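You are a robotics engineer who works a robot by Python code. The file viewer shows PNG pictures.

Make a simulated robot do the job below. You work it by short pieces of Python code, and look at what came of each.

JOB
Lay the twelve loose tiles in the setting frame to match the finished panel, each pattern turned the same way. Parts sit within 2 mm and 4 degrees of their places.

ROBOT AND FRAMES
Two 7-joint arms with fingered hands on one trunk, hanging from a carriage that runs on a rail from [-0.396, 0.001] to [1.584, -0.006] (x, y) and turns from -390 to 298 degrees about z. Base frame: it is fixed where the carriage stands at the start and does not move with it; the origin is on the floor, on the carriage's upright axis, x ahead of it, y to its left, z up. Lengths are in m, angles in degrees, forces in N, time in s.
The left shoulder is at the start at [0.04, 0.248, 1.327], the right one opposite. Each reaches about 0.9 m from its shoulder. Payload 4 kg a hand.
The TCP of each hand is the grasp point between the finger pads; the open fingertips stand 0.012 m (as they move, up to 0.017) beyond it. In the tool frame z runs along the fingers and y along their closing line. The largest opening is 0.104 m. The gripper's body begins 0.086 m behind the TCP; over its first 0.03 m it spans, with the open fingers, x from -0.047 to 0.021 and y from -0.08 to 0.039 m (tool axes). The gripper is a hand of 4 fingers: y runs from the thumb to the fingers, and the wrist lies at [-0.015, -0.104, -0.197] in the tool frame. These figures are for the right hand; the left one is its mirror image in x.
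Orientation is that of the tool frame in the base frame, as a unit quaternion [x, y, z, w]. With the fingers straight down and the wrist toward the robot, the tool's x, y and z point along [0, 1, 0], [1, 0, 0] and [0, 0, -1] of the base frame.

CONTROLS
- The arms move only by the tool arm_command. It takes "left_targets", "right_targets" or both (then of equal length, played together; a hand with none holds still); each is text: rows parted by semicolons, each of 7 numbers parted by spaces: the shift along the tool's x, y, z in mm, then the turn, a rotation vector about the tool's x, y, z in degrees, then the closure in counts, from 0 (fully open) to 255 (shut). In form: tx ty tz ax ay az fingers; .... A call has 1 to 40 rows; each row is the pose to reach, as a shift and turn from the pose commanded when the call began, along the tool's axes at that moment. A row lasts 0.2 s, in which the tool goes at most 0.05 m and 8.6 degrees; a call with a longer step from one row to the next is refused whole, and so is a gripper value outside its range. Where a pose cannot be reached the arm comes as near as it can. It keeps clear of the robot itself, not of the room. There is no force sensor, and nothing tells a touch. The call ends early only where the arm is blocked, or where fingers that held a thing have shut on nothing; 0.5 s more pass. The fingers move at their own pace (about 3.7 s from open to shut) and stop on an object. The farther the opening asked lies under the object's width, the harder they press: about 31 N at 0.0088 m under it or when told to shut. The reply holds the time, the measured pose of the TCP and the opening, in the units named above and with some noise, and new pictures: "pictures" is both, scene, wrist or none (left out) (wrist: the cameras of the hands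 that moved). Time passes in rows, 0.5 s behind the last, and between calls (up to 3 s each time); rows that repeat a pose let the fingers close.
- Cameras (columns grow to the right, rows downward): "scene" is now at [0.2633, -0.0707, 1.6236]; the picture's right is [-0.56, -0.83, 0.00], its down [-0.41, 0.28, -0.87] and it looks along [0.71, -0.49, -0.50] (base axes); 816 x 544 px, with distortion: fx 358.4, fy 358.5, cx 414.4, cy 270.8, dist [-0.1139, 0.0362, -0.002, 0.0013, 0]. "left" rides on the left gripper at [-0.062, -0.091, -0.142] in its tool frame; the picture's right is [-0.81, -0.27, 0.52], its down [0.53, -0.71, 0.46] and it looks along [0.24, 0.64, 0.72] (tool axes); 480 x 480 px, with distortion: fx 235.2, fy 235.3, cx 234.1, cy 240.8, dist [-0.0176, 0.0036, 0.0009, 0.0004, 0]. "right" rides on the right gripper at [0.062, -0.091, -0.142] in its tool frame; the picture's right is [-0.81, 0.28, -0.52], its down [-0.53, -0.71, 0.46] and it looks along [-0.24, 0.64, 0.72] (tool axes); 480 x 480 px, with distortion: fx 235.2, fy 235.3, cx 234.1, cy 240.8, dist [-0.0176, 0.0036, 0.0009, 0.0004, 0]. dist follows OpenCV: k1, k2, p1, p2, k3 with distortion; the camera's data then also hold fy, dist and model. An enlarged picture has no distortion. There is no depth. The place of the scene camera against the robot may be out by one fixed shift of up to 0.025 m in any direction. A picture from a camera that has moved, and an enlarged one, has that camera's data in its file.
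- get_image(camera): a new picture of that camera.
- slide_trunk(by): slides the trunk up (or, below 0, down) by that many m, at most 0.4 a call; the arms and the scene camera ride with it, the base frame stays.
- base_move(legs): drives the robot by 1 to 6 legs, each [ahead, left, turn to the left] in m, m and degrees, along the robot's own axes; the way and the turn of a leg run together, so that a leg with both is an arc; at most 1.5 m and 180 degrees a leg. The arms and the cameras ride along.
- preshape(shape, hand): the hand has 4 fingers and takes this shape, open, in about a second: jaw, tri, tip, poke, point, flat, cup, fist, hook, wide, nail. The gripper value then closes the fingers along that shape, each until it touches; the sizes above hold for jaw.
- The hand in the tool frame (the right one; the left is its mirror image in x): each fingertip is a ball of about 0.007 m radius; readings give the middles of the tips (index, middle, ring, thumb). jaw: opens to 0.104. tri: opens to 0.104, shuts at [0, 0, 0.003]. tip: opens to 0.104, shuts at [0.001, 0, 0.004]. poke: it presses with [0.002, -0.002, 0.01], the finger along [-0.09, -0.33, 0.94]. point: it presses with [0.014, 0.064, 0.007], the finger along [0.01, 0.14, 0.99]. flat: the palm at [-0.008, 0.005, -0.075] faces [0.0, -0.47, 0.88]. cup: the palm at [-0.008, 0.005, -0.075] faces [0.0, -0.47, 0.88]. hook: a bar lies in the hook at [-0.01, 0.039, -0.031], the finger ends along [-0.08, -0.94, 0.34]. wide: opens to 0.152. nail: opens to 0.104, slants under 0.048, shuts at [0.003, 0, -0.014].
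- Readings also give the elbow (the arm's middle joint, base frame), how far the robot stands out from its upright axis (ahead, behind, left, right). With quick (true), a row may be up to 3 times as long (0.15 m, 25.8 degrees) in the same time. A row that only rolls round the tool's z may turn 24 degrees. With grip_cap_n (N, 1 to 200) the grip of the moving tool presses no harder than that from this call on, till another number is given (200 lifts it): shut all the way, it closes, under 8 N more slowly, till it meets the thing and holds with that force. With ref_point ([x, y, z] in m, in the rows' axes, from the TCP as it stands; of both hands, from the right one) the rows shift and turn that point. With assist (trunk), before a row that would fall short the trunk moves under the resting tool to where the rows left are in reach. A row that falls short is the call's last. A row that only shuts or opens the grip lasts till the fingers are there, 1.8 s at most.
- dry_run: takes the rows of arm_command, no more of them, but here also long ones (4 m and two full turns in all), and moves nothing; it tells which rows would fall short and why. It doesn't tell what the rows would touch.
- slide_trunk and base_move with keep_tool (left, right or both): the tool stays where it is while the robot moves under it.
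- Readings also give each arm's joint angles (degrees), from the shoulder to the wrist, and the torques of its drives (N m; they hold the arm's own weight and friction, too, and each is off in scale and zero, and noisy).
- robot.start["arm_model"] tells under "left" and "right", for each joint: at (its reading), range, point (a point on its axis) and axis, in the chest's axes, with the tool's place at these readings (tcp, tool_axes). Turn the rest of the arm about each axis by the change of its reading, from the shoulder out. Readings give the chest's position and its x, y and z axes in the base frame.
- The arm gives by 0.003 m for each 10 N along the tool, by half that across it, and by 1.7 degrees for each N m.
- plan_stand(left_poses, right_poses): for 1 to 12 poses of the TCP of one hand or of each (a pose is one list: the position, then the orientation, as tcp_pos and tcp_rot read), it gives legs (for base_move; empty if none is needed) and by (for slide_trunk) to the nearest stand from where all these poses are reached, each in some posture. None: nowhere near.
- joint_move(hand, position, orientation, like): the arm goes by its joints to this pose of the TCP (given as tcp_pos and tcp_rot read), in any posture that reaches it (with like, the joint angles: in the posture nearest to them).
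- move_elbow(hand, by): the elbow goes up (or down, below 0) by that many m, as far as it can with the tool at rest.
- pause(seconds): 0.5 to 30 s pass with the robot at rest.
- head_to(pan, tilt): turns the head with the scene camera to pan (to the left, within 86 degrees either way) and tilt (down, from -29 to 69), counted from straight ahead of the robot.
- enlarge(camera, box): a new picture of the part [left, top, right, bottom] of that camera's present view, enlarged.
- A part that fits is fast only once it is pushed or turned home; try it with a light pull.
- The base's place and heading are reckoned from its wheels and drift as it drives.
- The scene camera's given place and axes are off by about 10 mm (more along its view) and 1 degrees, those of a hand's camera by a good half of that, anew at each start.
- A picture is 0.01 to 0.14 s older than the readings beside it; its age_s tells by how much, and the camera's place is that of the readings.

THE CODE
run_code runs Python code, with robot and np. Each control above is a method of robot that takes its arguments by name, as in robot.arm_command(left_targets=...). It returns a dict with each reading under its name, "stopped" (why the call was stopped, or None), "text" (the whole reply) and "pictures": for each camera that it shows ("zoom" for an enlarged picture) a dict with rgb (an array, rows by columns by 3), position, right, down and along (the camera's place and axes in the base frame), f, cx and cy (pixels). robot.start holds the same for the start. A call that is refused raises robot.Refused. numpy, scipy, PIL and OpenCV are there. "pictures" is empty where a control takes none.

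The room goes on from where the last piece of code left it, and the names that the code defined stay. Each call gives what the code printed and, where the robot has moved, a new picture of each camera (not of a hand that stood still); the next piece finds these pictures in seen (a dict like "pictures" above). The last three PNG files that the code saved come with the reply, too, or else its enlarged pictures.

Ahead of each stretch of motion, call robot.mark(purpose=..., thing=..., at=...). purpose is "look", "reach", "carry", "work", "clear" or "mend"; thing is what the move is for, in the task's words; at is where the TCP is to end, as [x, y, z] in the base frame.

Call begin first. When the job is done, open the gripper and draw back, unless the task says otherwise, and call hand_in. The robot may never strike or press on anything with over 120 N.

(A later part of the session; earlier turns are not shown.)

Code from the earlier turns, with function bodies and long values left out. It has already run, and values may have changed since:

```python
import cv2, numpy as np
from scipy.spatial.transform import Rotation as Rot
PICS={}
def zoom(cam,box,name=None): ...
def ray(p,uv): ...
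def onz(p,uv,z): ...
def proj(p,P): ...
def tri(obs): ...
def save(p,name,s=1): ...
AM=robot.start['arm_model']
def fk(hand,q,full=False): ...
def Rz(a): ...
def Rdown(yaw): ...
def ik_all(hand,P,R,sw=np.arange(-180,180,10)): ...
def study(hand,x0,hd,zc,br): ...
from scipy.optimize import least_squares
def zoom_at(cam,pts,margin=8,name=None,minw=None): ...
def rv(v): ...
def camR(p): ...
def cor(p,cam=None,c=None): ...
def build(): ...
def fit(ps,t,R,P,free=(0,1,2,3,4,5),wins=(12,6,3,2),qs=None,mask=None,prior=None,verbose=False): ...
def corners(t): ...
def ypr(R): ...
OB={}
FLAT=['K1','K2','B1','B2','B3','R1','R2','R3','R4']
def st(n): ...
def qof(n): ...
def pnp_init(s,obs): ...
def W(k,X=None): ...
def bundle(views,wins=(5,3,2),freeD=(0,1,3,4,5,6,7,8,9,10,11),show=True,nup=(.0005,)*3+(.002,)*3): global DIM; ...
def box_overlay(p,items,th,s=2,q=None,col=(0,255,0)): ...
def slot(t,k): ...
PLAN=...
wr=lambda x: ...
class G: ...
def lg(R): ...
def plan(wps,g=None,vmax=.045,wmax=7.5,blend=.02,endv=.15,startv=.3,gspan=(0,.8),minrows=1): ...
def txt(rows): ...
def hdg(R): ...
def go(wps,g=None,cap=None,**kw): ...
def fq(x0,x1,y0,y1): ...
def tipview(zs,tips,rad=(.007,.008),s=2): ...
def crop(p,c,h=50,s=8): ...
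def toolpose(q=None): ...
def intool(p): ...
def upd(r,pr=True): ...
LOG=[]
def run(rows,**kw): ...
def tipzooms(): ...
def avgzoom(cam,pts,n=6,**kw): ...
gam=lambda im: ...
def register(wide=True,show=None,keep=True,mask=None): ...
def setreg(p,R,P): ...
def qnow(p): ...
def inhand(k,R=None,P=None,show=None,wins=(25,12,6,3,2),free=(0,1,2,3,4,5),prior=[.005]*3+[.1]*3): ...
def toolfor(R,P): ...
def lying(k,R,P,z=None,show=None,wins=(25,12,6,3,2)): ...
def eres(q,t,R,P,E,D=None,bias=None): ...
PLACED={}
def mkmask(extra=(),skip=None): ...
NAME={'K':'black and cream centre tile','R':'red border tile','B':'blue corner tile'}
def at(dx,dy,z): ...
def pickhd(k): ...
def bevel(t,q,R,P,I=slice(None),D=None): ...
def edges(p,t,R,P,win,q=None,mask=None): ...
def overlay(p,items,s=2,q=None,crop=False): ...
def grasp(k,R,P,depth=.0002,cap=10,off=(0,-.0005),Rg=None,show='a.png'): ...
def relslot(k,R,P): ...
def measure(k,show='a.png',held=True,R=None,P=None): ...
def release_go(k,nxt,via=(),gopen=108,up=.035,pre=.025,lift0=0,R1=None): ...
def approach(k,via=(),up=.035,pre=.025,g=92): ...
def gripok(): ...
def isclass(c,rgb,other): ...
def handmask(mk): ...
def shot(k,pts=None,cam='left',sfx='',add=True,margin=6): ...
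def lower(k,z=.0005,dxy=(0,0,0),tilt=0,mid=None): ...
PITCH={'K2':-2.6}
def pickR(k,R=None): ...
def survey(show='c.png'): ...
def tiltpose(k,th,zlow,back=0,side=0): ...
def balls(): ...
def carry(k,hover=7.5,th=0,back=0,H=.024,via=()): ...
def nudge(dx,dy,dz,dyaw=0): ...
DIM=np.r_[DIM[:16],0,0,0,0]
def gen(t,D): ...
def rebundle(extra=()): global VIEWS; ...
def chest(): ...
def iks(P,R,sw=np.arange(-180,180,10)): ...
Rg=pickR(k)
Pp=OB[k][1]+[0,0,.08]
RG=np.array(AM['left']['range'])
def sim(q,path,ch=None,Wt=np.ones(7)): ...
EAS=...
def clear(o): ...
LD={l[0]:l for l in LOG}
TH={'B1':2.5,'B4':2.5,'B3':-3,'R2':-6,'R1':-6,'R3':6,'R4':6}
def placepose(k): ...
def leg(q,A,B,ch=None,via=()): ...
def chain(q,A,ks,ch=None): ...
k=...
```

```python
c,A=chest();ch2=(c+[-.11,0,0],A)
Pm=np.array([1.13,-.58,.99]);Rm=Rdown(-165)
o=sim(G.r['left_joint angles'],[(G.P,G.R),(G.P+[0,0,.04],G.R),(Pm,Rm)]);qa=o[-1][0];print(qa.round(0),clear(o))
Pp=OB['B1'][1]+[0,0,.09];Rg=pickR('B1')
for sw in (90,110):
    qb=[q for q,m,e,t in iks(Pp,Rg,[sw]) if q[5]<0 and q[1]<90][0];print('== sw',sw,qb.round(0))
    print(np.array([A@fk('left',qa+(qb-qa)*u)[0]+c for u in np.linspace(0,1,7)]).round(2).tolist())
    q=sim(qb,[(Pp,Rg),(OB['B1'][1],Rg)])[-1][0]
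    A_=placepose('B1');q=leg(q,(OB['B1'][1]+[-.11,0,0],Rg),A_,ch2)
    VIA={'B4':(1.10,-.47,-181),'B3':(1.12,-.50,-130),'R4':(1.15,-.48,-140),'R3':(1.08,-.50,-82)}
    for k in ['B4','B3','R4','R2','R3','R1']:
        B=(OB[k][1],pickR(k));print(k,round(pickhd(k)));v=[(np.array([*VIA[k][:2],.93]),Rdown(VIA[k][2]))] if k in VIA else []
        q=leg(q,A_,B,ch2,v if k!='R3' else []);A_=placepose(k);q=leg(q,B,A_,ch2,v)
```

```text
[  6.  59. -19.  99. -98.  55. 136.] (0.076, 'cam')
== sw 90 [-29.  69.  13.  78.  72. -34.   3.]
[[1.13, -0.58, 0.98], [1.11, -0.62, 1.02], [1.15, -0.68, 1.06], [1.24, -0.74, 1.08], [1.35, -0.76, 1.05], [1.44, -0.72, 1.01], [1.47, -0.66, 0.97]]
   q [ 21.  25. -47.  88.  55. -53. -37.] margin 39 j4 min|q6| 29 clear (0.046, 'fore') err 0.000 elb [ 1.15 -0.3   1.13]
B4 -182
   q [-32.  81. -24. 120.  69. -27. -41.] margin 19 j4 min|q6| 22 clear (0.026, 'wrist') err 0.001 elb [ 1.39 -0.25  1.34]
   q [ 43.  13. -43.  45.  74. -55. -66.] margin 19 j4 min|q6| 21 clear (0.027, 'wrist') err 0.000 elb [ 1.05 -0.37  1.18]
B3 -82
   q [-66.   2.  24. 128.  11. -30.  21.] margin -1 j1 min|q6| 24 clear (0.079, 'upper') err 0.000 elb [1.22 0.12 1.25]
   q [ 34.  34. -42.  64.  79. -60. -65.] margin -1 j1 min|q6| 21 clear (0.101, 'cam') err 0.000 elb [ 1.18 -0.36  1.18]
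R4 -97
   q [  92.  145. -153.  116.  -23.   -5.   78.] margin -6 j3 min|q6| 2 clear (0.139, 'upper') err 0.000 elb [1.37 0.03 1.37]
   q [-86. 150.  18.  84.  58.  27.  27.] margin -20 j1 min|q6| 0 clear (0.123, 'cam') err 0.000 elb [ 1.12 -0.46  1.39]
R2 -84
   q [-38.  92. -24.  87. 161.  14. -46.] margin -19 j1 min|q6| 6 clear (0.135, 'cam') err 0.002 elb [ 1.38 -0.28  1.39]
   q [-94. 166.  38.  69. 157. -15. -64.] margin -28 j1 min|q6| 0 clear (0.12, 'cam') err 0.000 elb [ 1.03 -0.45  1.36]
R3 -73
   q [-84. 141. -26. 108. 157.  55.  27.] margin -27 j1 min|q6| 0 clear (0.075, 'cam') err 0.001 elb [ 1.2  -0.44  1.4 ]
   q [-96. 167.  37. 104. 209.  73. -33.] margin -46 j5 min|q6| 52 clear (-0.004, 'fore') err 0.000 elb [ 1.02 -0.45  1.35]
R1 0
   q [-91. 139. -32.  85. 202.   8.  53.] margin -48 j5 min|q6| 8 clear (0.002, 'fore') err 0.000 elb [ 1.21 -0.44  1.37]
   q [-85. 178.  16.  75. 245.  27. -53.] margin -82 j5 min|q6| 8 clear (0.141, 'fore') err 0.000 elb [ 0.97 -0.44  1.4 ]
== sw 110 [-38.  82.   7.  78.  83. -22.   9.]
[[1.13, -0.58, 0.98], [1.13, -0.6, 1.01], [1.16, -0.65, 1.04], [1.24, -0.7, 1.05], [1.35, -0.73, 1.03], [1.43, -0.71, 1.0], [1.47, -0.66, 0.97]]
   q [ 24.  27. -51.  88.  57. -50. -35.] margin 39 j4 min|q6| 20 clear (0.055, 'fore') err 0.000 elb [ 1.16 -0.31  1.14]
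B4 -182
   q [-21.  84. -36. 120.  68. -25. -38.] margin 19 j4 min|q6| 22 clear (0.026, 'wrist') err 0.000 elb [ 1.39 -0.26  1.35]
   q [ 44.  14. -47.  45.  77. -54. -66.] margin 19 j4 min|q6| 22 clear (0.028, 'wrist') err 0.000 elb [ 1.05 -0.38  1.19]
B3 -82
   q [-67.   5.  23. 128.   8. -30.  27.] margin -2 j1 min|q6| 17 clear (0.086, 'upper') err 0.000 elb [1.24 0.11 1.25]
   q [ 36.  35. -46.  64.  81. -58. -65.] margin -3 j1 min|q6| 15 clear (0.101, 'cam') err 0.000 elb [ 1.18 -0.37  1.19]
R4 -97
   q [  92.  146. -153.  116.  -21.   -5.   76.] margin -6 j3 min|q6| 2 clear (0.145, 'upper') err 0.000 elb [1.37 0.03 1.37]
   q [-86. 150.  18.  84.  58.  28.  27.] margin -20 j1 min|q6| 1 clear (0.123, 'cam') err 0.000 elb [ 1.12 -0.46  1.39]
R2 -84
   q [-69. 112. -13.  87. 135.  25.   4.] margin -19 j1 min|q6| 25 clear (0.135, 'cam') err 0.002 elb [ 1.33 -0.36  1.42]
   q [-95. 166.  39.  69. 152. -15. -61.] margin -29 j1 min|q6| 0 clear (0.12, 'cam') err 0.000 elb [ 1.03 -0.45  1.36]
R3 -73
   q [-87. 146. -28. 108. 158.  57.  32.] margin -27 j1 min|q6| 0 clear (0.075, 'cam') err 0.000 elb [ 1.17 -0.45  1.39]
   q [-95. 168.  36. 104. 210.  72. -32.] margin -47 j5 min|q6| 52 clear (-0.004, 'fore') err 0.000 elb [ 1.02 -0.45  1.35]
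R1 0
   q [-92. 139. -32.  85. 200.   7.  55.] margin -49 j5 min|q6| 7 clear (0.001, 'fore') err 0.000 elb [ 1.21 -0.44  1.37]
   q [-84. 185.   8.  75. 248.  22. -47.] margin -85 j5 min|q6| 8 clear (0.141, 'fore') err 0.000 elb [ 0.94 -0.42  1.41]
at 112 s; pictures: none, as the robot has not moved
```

```python
def best(P,R,ch):
    c,A=ch;b=(-1,0,0)
    for q,m,e,t in ik_all('left',A.T@(P-[0,0,.007]-c),A.T@R,np.arange(-180,180,15)):
        if q[5]<-15 and q[1]<80:
            m=min(m,90-q[1],-q[5])
            if m>b[0]:
                f=fk('left',q,True);cl=clear([(q,f[2]@A.T+c,A@f[0]+c,A@f[1])])[0]
                if cl>.02:b=(m,t,cl)
    return b
KS=['B1','B4','B3','R4','R2','R3','R1'];print(' '*22+'            '.join(KS))
for dx,hd,dz in [(0,-112.6,0),(-.11,-112.6,0),(-.11,-112.6,.04),(-.08,-100,0),(-.15,-100,0),(-.15,-90,-.03),(-.2,-90,0),(0,-130,.04),(-.05,-125,.06)]:
    ch=(c+[dx,0,dz],Rz(hd));s='%5.2f %5d %5.2f'%(dx,hd,dz)
    for k in KS:
        b0=best(OB[k][1]+[0,0,.02],pickR(k),ch);b1=best(*placepose(k),ch);s+=' |%3d@%4d %2d@%3d'%(b0[0],b0[1],b1[0],b1[1])
    print(s)
```

```text
B1            B4            B3            R4            R2            R3            R1
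 0.00  -112  0.00 | 54@  30 38@ 60 | 19@  15 -1@  0 |  7@ 105 47@ 75 |  2@ -45 49@ 45 | 40@  45 28@ 75 | 23@  30 -1@  0 | 29@  30 33@ 75
-0.11  -112  0.00 | 38@ -60 49@ 45 | 20@  30 42@ 75 |  7@  60 54@ 60 |  9@  60 53@ 45 | 42@  45 46@ 60 | 29@  45 -1@  0 | 38@  30 51@ 75
-0.11  -112  0.04 | 19@ -75 46@ 45 | 27@  30 28@ 45 |  8@  60 53@ 60 | 10@ -45 53@ 45 | 44@  45 43@ 60 | 31@  45 -1@  0 | 43@  45 49@ 90
-0.08  -100  0.00 | 35@ -90 36@ 60 | 26@  30 -1@  0 | 11@  30 36@ 75 | 15@  45 50@ 60 | 50@  45 23@ 75 | 33@  30 -1@  0 | 36@  15 28@ 75
-0.15  -100  0.00 | -1@   0 44@ 60 | 28@  45 -1@  0 | 15@  45 44@ 75 | 21@  45 55@ 60 | 50@  30 36@ 75 | 39@  45 -1@  0 | 42@  15 41@ 75
-0.15   -90 -0.03 | -1@   0 37@ 75 | 29@  60 -1@  0 | 13@  15 26@ 60 | 25@  45 49@ 75 | 52@  30 22@ 75 | 40@  30 -1@  0 | 37@  15 27@ 75
-0.20   -90  0.00 | -1@   0 41@ 60 | 36@  60 -1@  0 | 22@  30 14@-30 | 32@  45 51@ 75 | 51@  30 28@ 75 | 51@  45 -1@  0 | 47@  15 33@ 75
 0.00  -130  0.04 | 49@  30 42@ 45 | 20@  30 40@ 45 | 15@-150 54@ 45 |  2@-120 51@ 45 | 30@  45 44@ 60 | 15@  60 -1@  0 | 27@  45 54@ 90
-0.05  -125  0.06 | 44@ -30 41@ 45 | 21@  45 35@ 45 | 13@-165 53@ 45 |  3@  90 53@ 45 | 36@  45 43@ 60 | 19@  60 -1@  0 | 34@  45 54@ 75
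at 112 s; pictures: none, as the robot has not moved
```

```python
q=qof('s1_panel');pl=PICS['s1_panel']
# the panel is a copy of the frame: fit its pose from tile corners
e2=DIM[6]*2-.002;ob=np.array([(e2,-e2,.014),(-e2,-e2,.014),(-e2,e2,.014),(e2,e2,.014),(0,0,.014)]);uv=np.array([(353,46),(795,386),(844,738),(217,213),(542,312)])/1.5
f=lambda x:(proj(q,ob@(Rz(x[3])@rv([x[4],0,0])).T+x[:3])-uv).ravel()
o=least_squares(f,[.88,-.3,1.0,-1.5,1.05]);print(o.x,np.degrees(o.x[4]),o.fun.round(1));RP=Rz(o.x[3])@rv([o.x[4],0,0]);PP=o.x[:3]
EAS=np.array([(x,y,z) for x in np.linspace(-.122,.122,20) for y in np.linspace(-.122,.122,20) for z in (-.014,.014 if max(abs(x),abs(y))<.11 else .0075)])@RP.T+PP;print(EAS.min(0),EAS.max(0))
for dx,hd,dz in [(-.11,-112.6,0),(-.15,-105,0)]:
    ch=(c+[dx,0,dz],Rz(hd));print(dx,hd)
    for nm,P,R in [('k0 -271',slot('R',0)[1],Rdown(-271.5)@rv([.1,0,0])),('k0 -91',slot('R',0)[1],Rdown(-91.5)@rv([-.1,0,0])),('R3',OB['R3'][1],Rdown(-252.7)),('R4',OB['R4'][1],Rdown(-276.5))]:
        for q_,m,e,t in ik_all('left',ch[1].T@(P-[0,0,.007]-ch[0]),ch[1].T@R,np.arange(0,150,20)):
            if q_[5]<0 and q_[1]<90:
                f_=fk('left',q_,True);print(' ',nm,t,q_.round(0),round(m),clear([(q_,f_[2]@ch[1].T+ch[0]+[0,0,.012],ch[1]@f_[0]+ch[0]+[0,0,.012],ch[1]@f_[1])]))
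```

```text
[ 0.8807 -0.2994  0.9904 -2.152   1.0501] 60.16536311446907 [ 1.  -0.1 -0.6  0.7  0.3 -0.6 -1.2  0.4  0.7 -0.1]
[ 0.7563 -0.3711  0.8776] [ 1.0054 -0.222   1.1   ]
-0.11 -112.6
  k0 -271 20 [  26.    6.  -28.   69.   40. -111. -131.] 4 (0.008, 'upper')
  k0 -271 40 [  33.   16.  -46.   69.   59. -103. -123.] 12 (0.065, 'upper')
  k0 -271 60 [  43.   22.  -66.   69.   77.  -93. -119.] 22 (0.069, 'wrist')
  k0 -271 80 [  56.   25.  -87.   69.   93.  -82. -118.] 33 (0.069, 'wrist')
  k0 -271 100 [  68.   23. -108.   69.  111.  -71. -120.] 39 (0.069, 'wrist')
  k0 -271 120 [  80.   18. -128.   69.  130.  -62. -126.] 19 (0.069, 'wrist')
  k0 -271 140 [  88.    9. -146.   69.  152.  -55. -136.] 1 (0.069, 'wrist')
  k0 -91 0 [ -9.   5. -29. 104. -34. -68.  56.] 28 (-0.048, 'fore')
  k0 -91 20 [  1.  18. -43. 104. -26. -75.  70.] 40 (-0.047, 'fore')
  k0 -91 40 [ 15.  28. -60. 104. -16. -81.  85.] 34 (-0.008, 'fore')
  k0 -91 60 [ 33.  34. -81. 104.  -5. -83. 100.] 32 (0.013, 'fore')
  k0 -91 80 [  52.   33. -103.  104.    7.  -83.  115.] 32 (0.013, 'fore')
  k0 -91 100 [  69.   27. -124.  104.   18.  -80.  130.] 23 (0.013, 'fore')
  k0 -91 120 [  82.   16. -140.  104.   27.  -74.  144.] 7 (0.013, 'fore')
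  R3 60 [  -9.   46.   13.   70.   58. -112. -163.] 3 (0.227, 'upper')
  R3 80 [ -10.   57.   -2.   70.   77. -102. -158.] 13 (0.252, 'upper')
  R3 100 [  -4.   69.  -24.   70.   93.  -91. -157.] 15 (0.268, 'upper')
  R3 120 [  26.   77.  -69.   70.  110.  -80. -160.] 12 (0.276, 'upper')
  R3 140 [  76.   75. -134.   70.  128.  -71. -165.] 7 (0.279, 'upper')
  R4 80 [ -50.   39.   24.  107.   53. -105. -171.] 1 (0.248, 'wrist')
  R4 100 [ -59.   55.   19.  107.   67.  -92. -163.] 7 (0.248, 'wrist')
-0.15 -105
  k0 -271 20 [  28.    4.  -32.   66.   38. -112. -136.] 3 (-0.01, 'upper')
  k0 -271 40 [  35.   12.  -49.   66.   58. -104. -128.] 11 (0.042, 'upper')
  k0 -271 60 [  45.   18.  -68.   66.   76.  -95. -124.] 20 (0.069, 'wrist')
  k0 -271 80 [  57.   20.  -89.   66.   93.  -84. -123.] 31 (0.069, 'wrist')
  k0 -271 100 [  69.   19. -109.   66.  110.  -74. -125.] 38 (0.069, 'wrist')
  k0 -271 120 [  79.   13. -129.   66.  129.  -65. -130.] 18 (0.069, 'wrist')
  k0 -271 140 [  87.    5. -146.   66.  150.  -58. -140.] 1 (0.069, 'wrist')
  k0 -91 0 [ -8.   5. -30. 104. -31. -64.  50.] 28 (-0.048, 'fore')
  k0 -91 20 [  2.  18. -44. 104. -24. -71.  65.] 40 (-0.047, 'fore')
  k0 -91 40 [ 15.  28. -61. 104. -15. -76.  80.] 39 (-0.024, 'fore')
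  k0 -91 60 [ 33.  33. -82. 104.  -5. -79.  95.] 36 (0.013, 'fore')
  k0 -91 80 [  53.   32. -104.  104.    5.  -79.  110.] 36 (0.013, 'fore')
  k0 -91 100 [  70.   26. -124.  104.   15.  -76.  125.] 23 (0.013, 'fore')
  k0 -91 120 [  82.   15. -140.  104.   24.  -71.  140.] 7 (0.013, 'fore')
  R3 60 [   9.   48.   -4.   58.   57. -111. -169.] 3 (0.211, 'upper')
  R3 80 [  13.   57.  -25.   58.   76. -102. -165.] 7 (0.237, 'upper')
  R3 100 [  27.   65.  -54.   58.   94.  -93. -164.] 8 (0.254, 'upper')
  R3 120 [  51.   68.  -93.   58.  112.  -84. -166.] 6 (0.264, 'upper')
  R3 140 [  73.   64. -132.   58.  130.  -76. -171.] 1 (0.269, 'upper')
  R4 100 [ -47.   63.    9.  101.   69.  -93. -167.] 5 (0.248, 'wrist')
  R4 120 [ -52.   79.    2.  101.   82.  -78. -164.] 8 (0.248, 'wrist')
at 112 s; pictures: none, as the robot has not moved
```

```python
robot.mark(purpose='reach',thing=NAME['B'],at=OB['B1'][1].tolist())
go([(G.P+[0,0,.04],G.R),(Pm,Rm)],g=92,blend=.01,startv=.2,endv=.4,gspan=(.3,.6))
Pp=OB['B1'][1]+[0,0,.075];Rg=pickR('B1');qb=[q for q,m,e,t in iks(Pp,Rg,[95]) if q[5]<0 and q[1]<90][0]
r=robot.joint_move(hand='left',position=(Pp-[0,0,.007]).tolist(),orientation=Rot.from_matrix(Rg).as_quat().tolist(),like=qb.tolist());upd(r)
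survey(None)
```

```text
st 45 t 114.6 stop None P [ 1.1295 -0.5805  0.9901] (read [ 0.3  1.2 -5.3]) hd -165.14 z [-0.0023 -0.0013] w 0.068 tips [ -0.7  39.4   4.    0.3 -41.6   3.2] 
   q [6.0, 59.5, -19.3, 99.0, -97.0, 54.9, 135.7] elb [1.4384, -0.2854, 1.2352] chest 1.404 tq [10.45, 13.59, 4.62, 3.34, 0.72, -0.49, 0.05]
   miss mm [-0.5 -0.5  0.1] deg [-0.07  0.13 -0.14]
st 46 t 119.1 stop None P [ 1.471  -0.6632  0.9613] (read [-1.9  0.8 -3.8]) hd -93.75 z [0.0004 0.0021] w 0.068 tips [ -0.7  39.4   4.    0.3 -41.6   3.2] 
   q [-25.5, 70.1, 7.5, 76.2, 73.6, -30.7, 3.7] elb [1.4937, -0.2349, 1.2959] chest 1.4039 tq [7.48, 18.39, 4.46, 0.41, 0.07, 0.59, 0.09]
frame [0.03 0.09 0.  ] -1.53 0.35
K4 top [0.37 0.42 0.  ] bottom  yaw -0.03 [102] 0.24 | free: dz -1.9 tilt [-0.1 -0.1]
K1 top [-0.16  0.38  0.  ] bott yaw 0.01 [97] 0.2 | free: dz 0.5 tilt [ 0.2 -0.1]
K3 top [ 0.37 -0.42  0.  ] bott yaw -0.01 [118] 0.11 | free: dz 1.2 tilt [-0.1 -0.2]
K2 top [-0.01  0.07  0.  ] bott yaw 0.05 [96] 0.16 | free: dz -0.4 tilt [-0.1 -0.2]
B2 top [-0.39 -0.64  0.  ] bott yaw -0.13 [138] 0.32 | free: dz -1.8 tilt [-0.  1.]
at 119 s; pictures: scene, left, 925_zoom.png, 927_zoom.png, 929_zoom.png
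```

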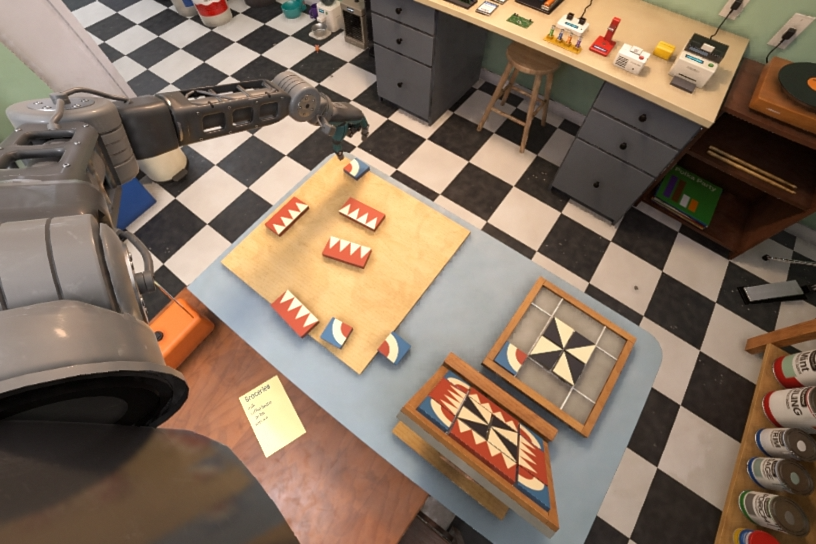

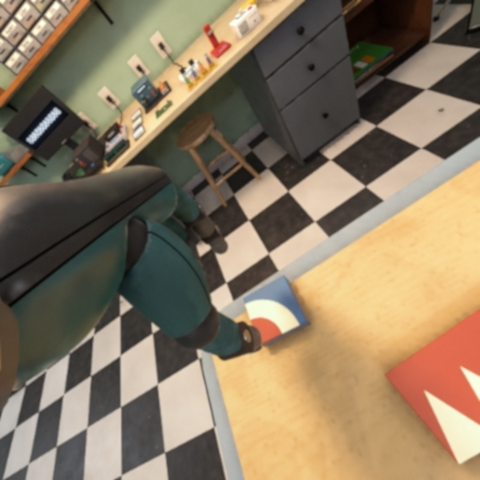

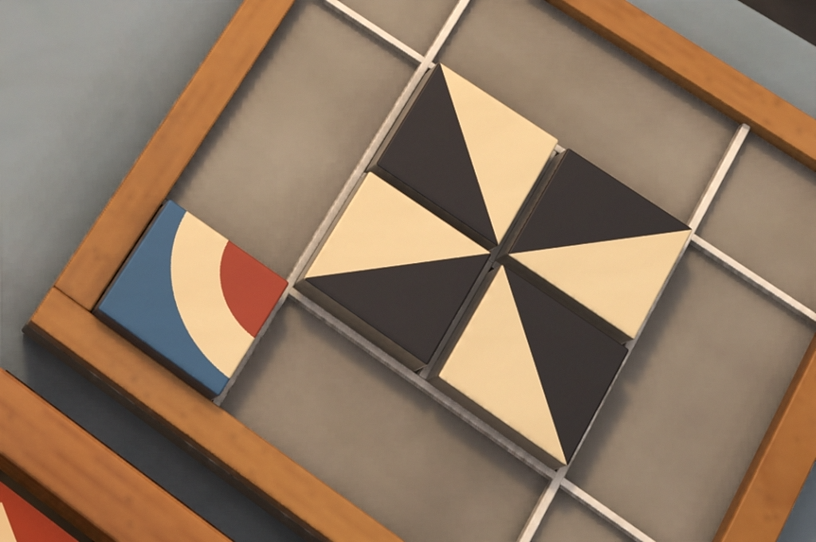

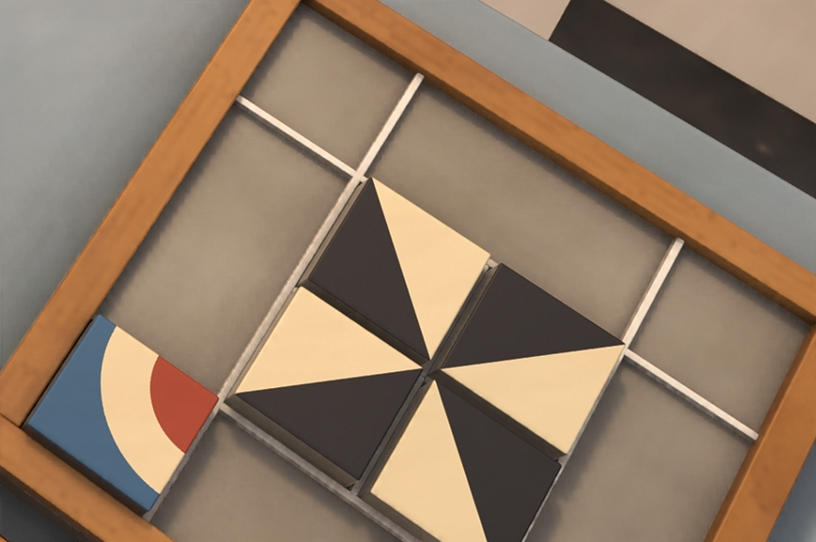

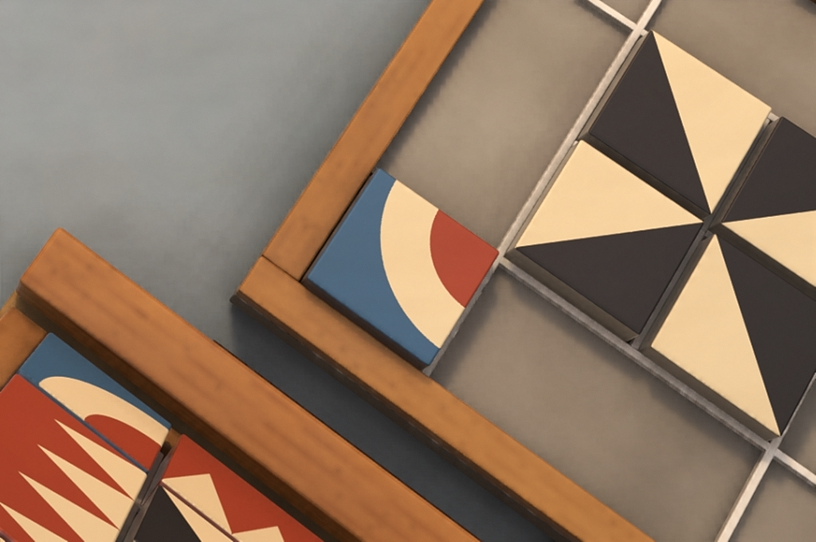

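```python
PITCH['B1']=-1.3
G.tR,G.tP=lying('B1',*OB['B1'])
R2,P2=grasp('B1',G.tR,G.tP,depth=-.0005,off=(0,-.0015),show='b.png')
if gripok():
    robot.mark(purpose='carry',thing=NAME['B'],at=slot('B',1)[1].tolist())
    go([(G.P+[0,0,.03],G.R),(G.P+[-.03,.015,.045],G.R)],blend=.007,vmax=.03,startv=.15,endv=.3)
    h=np.radians(G.r['robot x, y, heading'][2]);r=robot.base_move(legs=[[float(-.11*np.cos(h)),float(.11*np.sin(h)),0]]);upd(r);print(r['robot x, y, heading'],r['chest position'])
```

```text
tile B1 [ 1.4703 -0.6616  0.8888] [175.92   0.     0.  ] [115] 0.34 sd [0.06 0.09 0.21 1.63] | in tool [-0.84 -1.36 72.56] normal deg [ 0.02 -0.12] yaw 0.33
st 47 t 122.6 stop None P [ 1.469  -0.6614  0.8892] (read [-2.2  0.9 -4.6]) hd -94.38 z [-0.0046 -0.0221] w 0.0431 tips [ -0.5  27.9   4.7  -0.1 -31.1   3. ] 
   q [-11.6, 60.5, -3.1, 65.0, 74.1, -26.6, -8.2] elb [1.4638, -0.2407, 1.2427] chest 1.4039 tq [7.45, 19.14, 4.09, 1.82, 0.2, 0.64, 0.05]
   miss mm [-1.2  1.7 -0.1] deg [ 0.03  0.17 -0.3 ]
tile B1 [ 1.4694 -0.6597  0.8885] [175.07   0.31  -0.19] [76] 0.34 sd [0.11 0.23 0.38 4.91 9.86 2.72] | in tool [ 0.25 -1.78  0.61] normal deg [-0.34  1.61] yaw 0.56
st 48 t 124.0 stop None P [ 1.4394 -0.6479  0.9342] (read [-1.   0.2 -4. ]) hd -94.25 z [-0.0029 -0.0238] w 0.0432 tips [  0.2  27.4   3.6  -0.1 -31.1   3. ] 
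   q [-26.4, 66.2, 6.3, 80.7, 62.9, -28.1, 11.9] elb [1.4894, -0.2231, 1.2773] chest 1.4039 tq [7.44, 17.4, 4.73, 0.85, 0.21, 0.71, 0.03]
   miss mm [ 0.5 -1.5  0. ] deg [-0.09 -0.09  0.14]
st 49 t 125.4 stop None P [ 1.3303 -0.6475  0.9344] (read [-1.3  0.4 -5.2]) hd -94.26 z [-0.0042 -0.0229] w 0.0432 tips [  0.2  27.4   3.6  -0.1 -31.1   3. ] 
   q [-26.3, 66.2, 6.2, 80.5, 63.2, -28.1, 11.7] elb [1.3799, -0.2211, 1.277] chest 1.4042 tq [6.64, 17.28, 4.7, 1.06, 0.13, 0.85, 0.04]
[0.8838, 0.0011, -112.4] [0.8786, -0.0009, 1.4042]
at 125 s; pictures: scene, right, left, b.png
```

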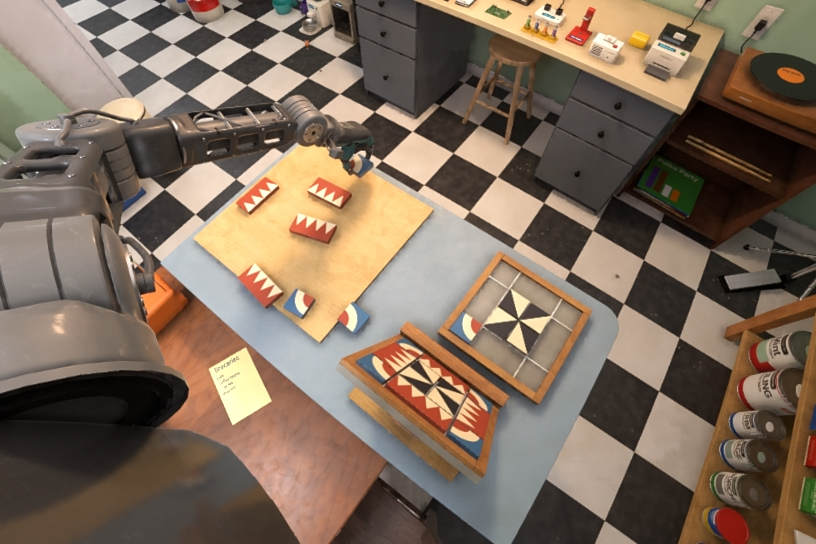

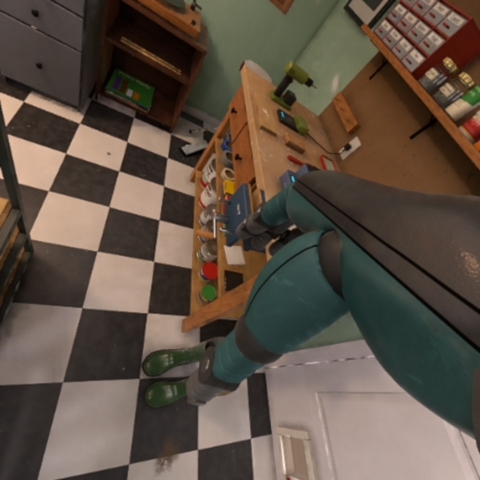

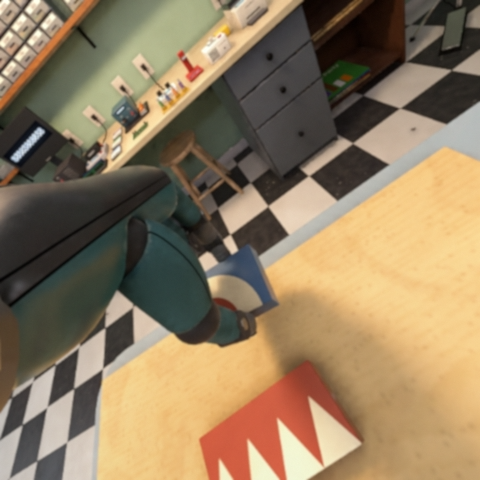

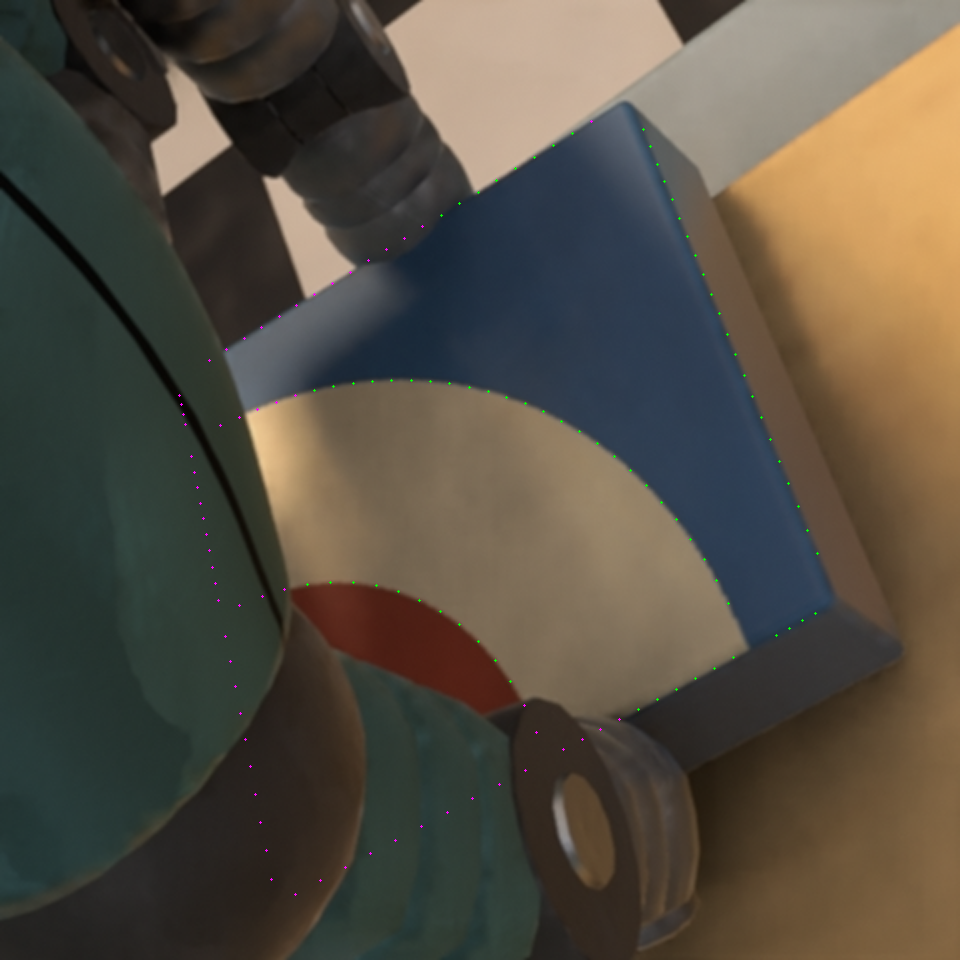

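```python
p=shot('F',fq(-.13,.13,-.13,.13),cam='scene',add=False);R,P,i=fit([p],'F',*OB['F'],free=(0,1,5),wins=(10,5,3,1.5),mask=mkmask());print(P-OB['F'][1],ypr(R),i['n'],i['rms'])
A_=R@OB['F'][0].T;t_=P-A_@OB['F'][1]
for d_ in (OB,PLACED):
    for k in d_: d_[k]=(A_@d_[k][0],A_@d_[k][1]+t_)
EAS=EAS@A_.T+t_
for k in ('R1','R4','B3'):
    p=shot(k,cam='scene',add=False);R,P,i=fit([p],k[0],*OB[k],free=(0,1,5));print(k,(P-OB[k][1])*1000,i['rms'])
survey('c.png');inhand('B1')
def check(rows,minc=.02):
    o=sim(G.r['left_joint angles'],[(G.P,G.R)]+[r[:2] for r in rows]);o=[(q,pts+[0,0,.007],P+[0,0,.007],R) for q,pts,P,R in o]
    Q=np.array([x[0] for x in o]);m=np.minimum(Q-RG[:,0],RG[:,1]-Q);cl=clear(o)
    print('sim q',Q[-1].round(0),'margin %.0f j%d'%(m.min(),m.min(0).argmin()+1),'max q6 %.0f max q2 %.0f'%(Q[:,5].max(),Q[:,1].max()),'clear',cl,'elb',o[-1][1][3].round(2),'rows',len(rows))
    d=robot.dry_run(left_targets=txt(rows))['text']
    if 'every row' not in d: print(d);return False
    return cl[0]>minc and m.min()>3
def carry(k,hover=7.5,th=0,back=0,H=.024,via=(),lifted=False,dry=False,minc=.02):
    Pe,Re=toolfor(*tiltpose(k,th,hover,back));zc=Pe[2]+H
    rows=plan(([] if lifted else [([G.P[0],G.P[1],zc],G.R)])+[*via,([Pe[0],Pe[1],zc],Re),(Pe,Re)],vmax=.04,blend=.007,startv=.15,endv=.1)
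    rows=rows[:-1]+[((rows[-2][0]+2*Pe)/3,Re,G.g),rows[-1]] if np.linalg.norm(rows[-2][0]-Pe)>.006 else rows
    if not check(rows,minc) or dry: return False
    robot.mark(purpose='carry',thing=NAME[k[0]],at=toolfor(*tiltpose(k,th,0))[0].tolist())
    return run(rows)
def approach(k,via=(),up=.035,pre=.025,g=92,dry=False,minc=.02):
    Rg=pickR(k);Pp=OB[k][1]-Rg@[0,0,pre]
    rows=plan([(G.P+[0,0,up],G.R),*via,(Pp+[0,0,.012],Rg),(Pp,Rg)],g=g,gspan=(.2,.5),blend=.01,startv=.2)
    if not check(rows,minc) or dry: return False
    robot.mark(purpose='reach',thing=NAME[k[0]],at=OB[k][1].tolist());ok=run(rows)
    G.tR,G.tP=lying(k,*OB[k],show='a.png') if k in FLAT else inhand(k,*OB[k],show='a.png')
    return ok
carry('B1',hover=9,th=2.5,lifted=True,dry=True)
carry('B1',hover=9,th=2.5,lifted=True,dry=True,via=[([.95,-.56,.93],Rdown(-130))])
carry('B1',hover=9,th=2.5,lifted=True,dry=True,via=[([.95,-.56,.93],Rdown(-175))])
```

```text
[0.0002 0.0002 0.    ] [-1.52  0.    0.  ] [346] 0.22
R1 [-0.4783 -0.1385  0.    ] 0.05
R4 [-0.3166 -0.2385  0.    ] 0.1
B3 [-0.2234 -0.191   0.    ] 0.2
frame [-0.2  -0.02  0.  ] -1.52 0.37
K4 top [0.26 0.39 0.  ] bottom  yaw -0.03 [100] 0.24 | free: dz -3.5 tilt [-0.5 -0.3]
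K1 top [-0.14  0.29  0.  ] bott yaw 0.01 [96] 0.11 | free: dz 1.0 tilt [ 0.5 -0. ]
K3 top [ 0.14 -0.54  0.  ] bott yaw -0.05 [110] 0.63 | free: dz 8.5 tilt [1.2 0.4]
K2 top [0.09 0.08 0.  ] bottom  yaw 0.00 [96] 0.83 | free: dz 8.3 tilt [ 2.2 -0.8]
B2 top [-0.5  -0.61  0.  ] bott yaw -0.11 [138] 0.33 | free: dz -2.8 tilt [-0.3  0.4]
tile B1 [ 1.331  -0.6455  0.9338] [175.86  -0.63  -0.12] [72] 0.38 sd [ 0.11  0.23  0.38  5.23 10.78  2.79] | in tool [ 0.56 -2.07  0.56] normal deg [-0.31  0.7 ] yaw -0.11
sim q [ 23.  26. -48.  89.  57. -52. -37.] margin 38 j1 max q6 -27 max q2 66 clear (0.066, 'fore') elb [ 1.15 -0.31  1.14] rows 20
sim q [ 24.  27. -50.  89.  58. -51. -36.] margin 39 j4 max q6 -28 max q2 66 clear (0.07, 'fore') elb [ 1.16 -0.31  1.15] rows 21
sim q [ 21.  25. -46.  89.  56. -54. -38.] margin 40 j1 max q6 -27 max q2 68 clear (0.06, 'fore') elb [ 1.15 -0.3   1.14] rows 21
at 125 s; pictures: scene, c.png
```

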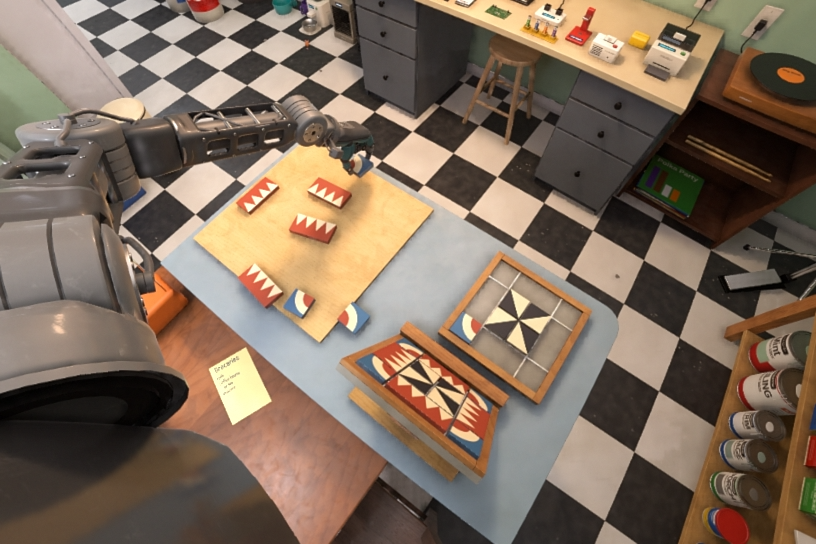

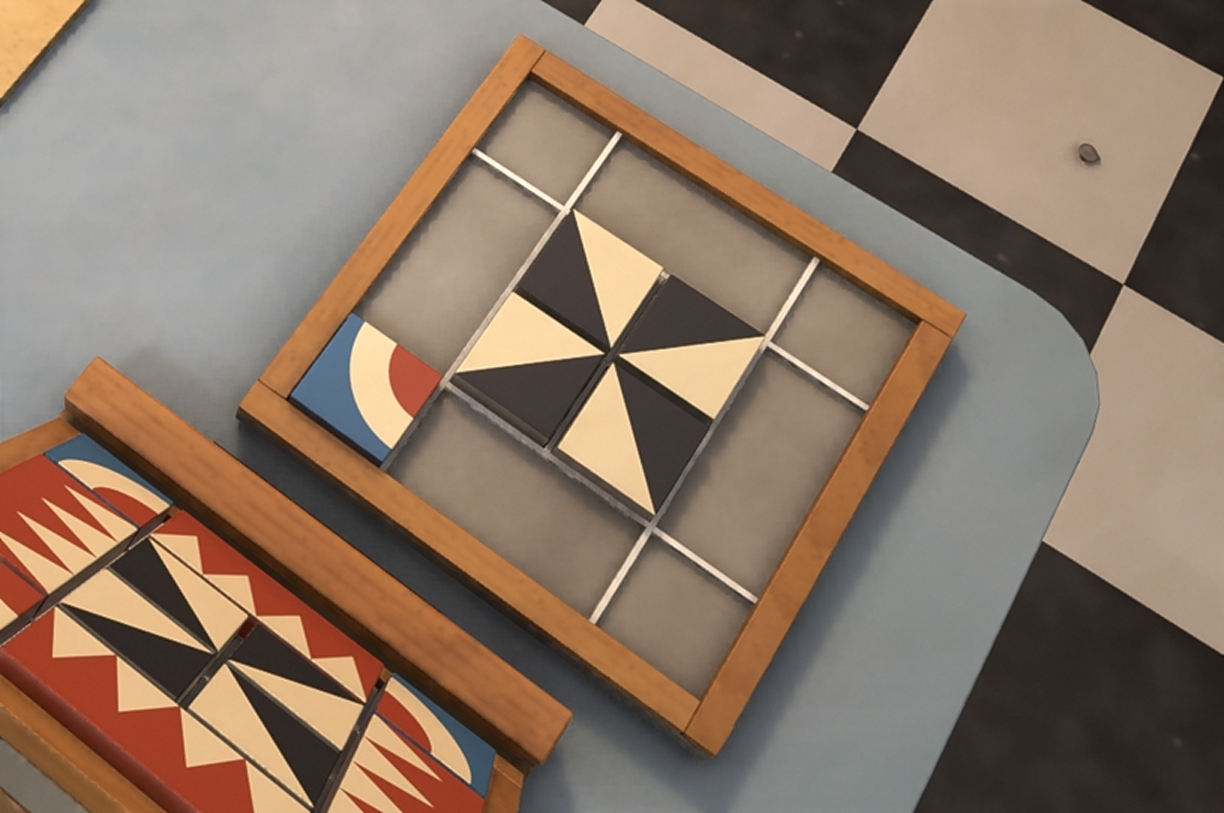

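```python
if carry('B1',hover=9,th=2.5,lifted=True): measure('B1');balls()
```

```text
sim q [ 23.  26. -48.  89.  57. -52. -37.] margin 38 j1 max q6 -27 max q2 66 clear (0.066, 'fore') elb [ 1.15 -0.31  1.14] rows 20
st 50 t 129.8 stop None P [ 0.7327 -0.4574  0.9036] (read [-0.5  1.6 -4.4]) hd 178.26 z [-0.0519  0.0102] w 0.0426 tips [ -0.4  28.7   3.9   0.  -30.9   3.4] 
   q [23.3, 26.2, -48.7, 89.0, 56.8, -52.4, -35.4] elb [1.1534, -0.3097, 1.1355] chest 1.4042 tq [13.3, 1.81, 2.25, 6.18, 0.52, 0.72, 0.1]
   miss mm [-1.7  0.1 -1. ] deg [ 0.18 -0.21 -0.12]
reg hand [-0.1 -0.6 -0.7] [-1.56 -0.02  0.02] [59, 23, 79, 81] 0.43 sd [0.15 0.11 0.28 1.53 1.67 0.83] scene [-0.18 -0.09  0.  ] -1.47 [72, 150] 0.49
 hand  top [-1.56  0.42  9.95] bottom [-1.91  0.51] yaw 0.52 tilt(x,y) [0.4  1.42] z 9.2..10.7 [74] 0.37 | in tool [ 0.71 -1.54  0.36] [-0.12  1.55]
 scene top [-2.23  0.26  9.95] bottom [-2.57  0.35] yaw 0.71 tilt(x,y) [0.4  1.42] z 9.2..10.7 [58] 0.38
 ball centres in frame [[-112.9, 82.6, 22.0], [-53.4, 82.0, 19.4]] bottoms [15.3 11.7]
at 130 s; pictures: scene, left, a.png
```

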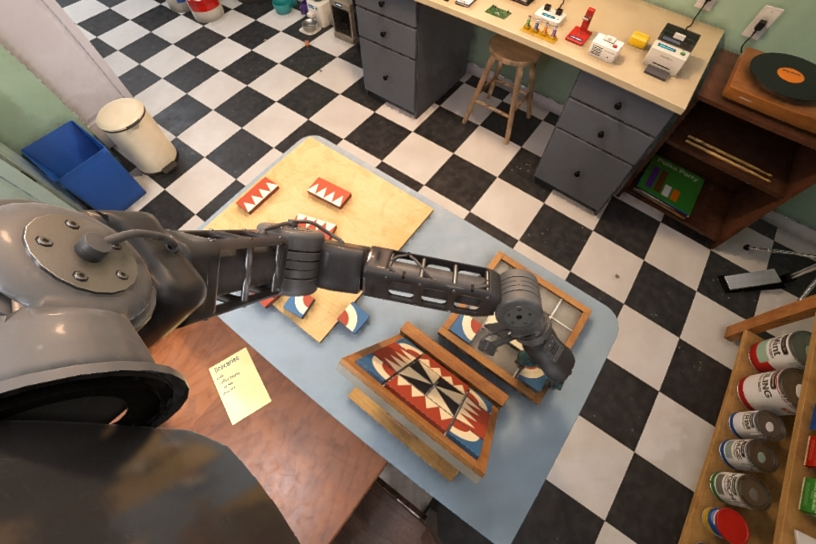

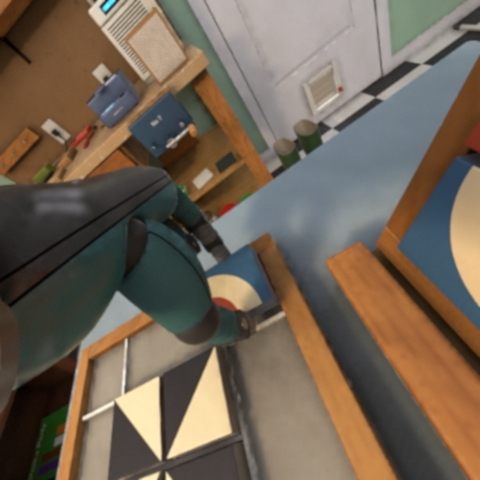

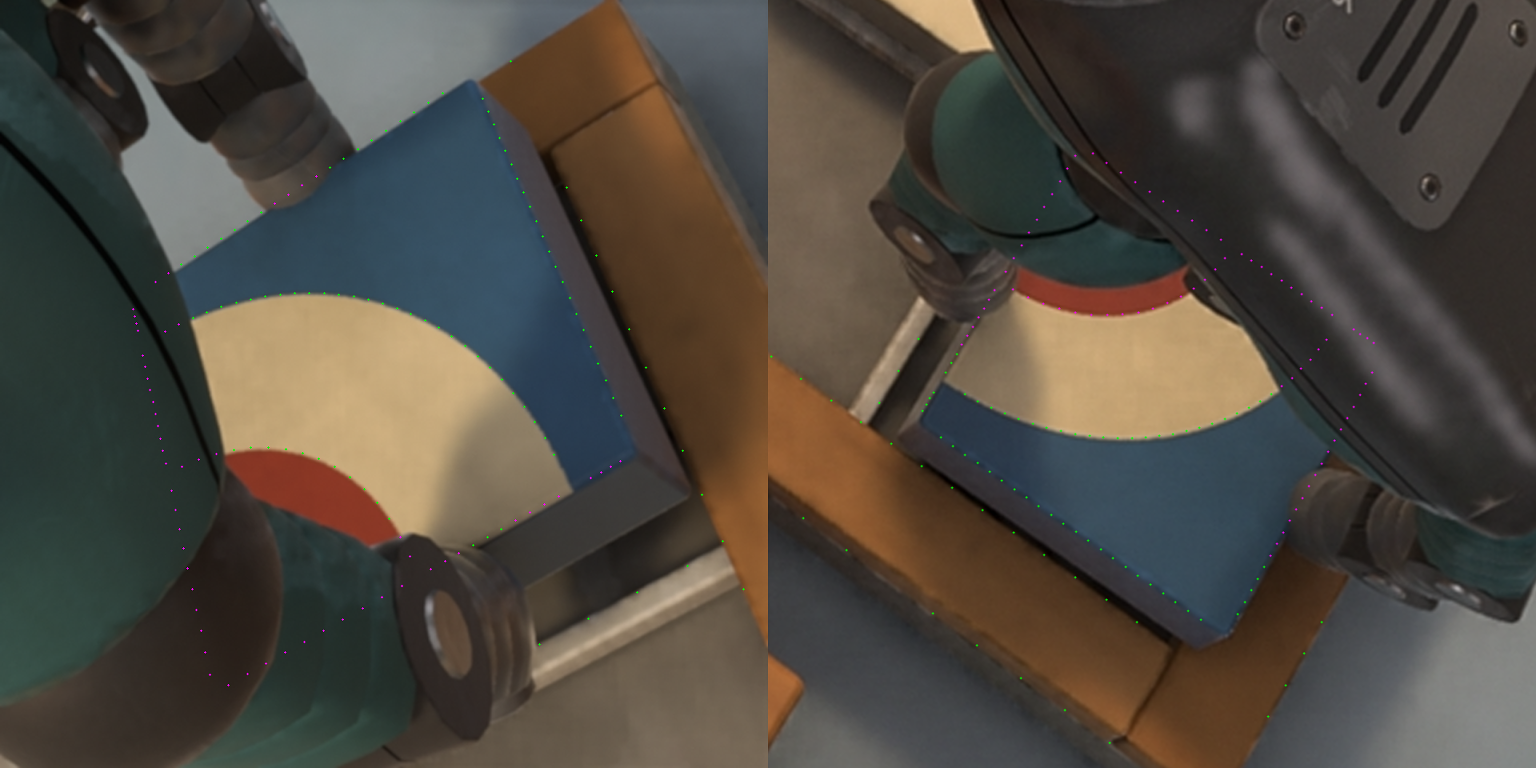

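```python
go([toolfor(*tiltpose('B1',2,8.8,-.3,.15)),toolfor(*tiltpose('B1',2,5,-.3,.15)),toolfor(*tiltpose('B1',2,.9,0,0))],vmax=.003,blend=0,startv=.5,endv=.4)
measure('B1');balls()
```

```text
st 51 t 131.0 stop None P [ 0.7368 -0.4582  0.8969] (read [-1.6  0.3 -5.1]) hd 177.74 z [-0.0652  0.0032] w 0.0423 tips [  2.   28.9   3.6  -1.4 -31.2   2.9] 
   q [22.7, 26.5, -48.6, 88.3, 57.8, -50.9, -37.7] elb [1.1556, -0.3079, 1.1363] chest 1.4042 tq [12.41, 1.42, 1.32, 5.2, 0.28, 0.56, 0.09]
   miss mm [ 1.6 -0.9  0.8] deg [-0.05  0.2  -0.02]
reg hand [ 0.7  0.2 -1. ] [-1.53  0.04  0.03] [54, 24, 79, 79] 0.45 sd [0.21 0.09 0.25 1.25 2.09 1.22] scene [-0.08 -0.07  0.  ] -1.47 [73, 152] 0.43
 hand  top [ 1.24 -0.78  3.5 ] bottom [ 0.86 -1.6 ] yaw 0.98 tilt(x,y) [-3.35  1.57] z 1.4..5.7 [75] 0.45 | in tool [ 0.51 -0.95  0.37] [-3.37  2.21]
 scene top [ 0.6  -0.87  3.5 ] bottom [ 0.23 -1.7 ] yaw 1.07 tilt(x,y) [-3.35  1.56] z 1.4..5.7 [62] 0.38
 ball centres in frame [[-109.8, 79.1, 16.2], [-49.7, 81.7, 13.0]] bottoms [9.5 5.3]
at 131 s; pictures: scene, left, a.png
```

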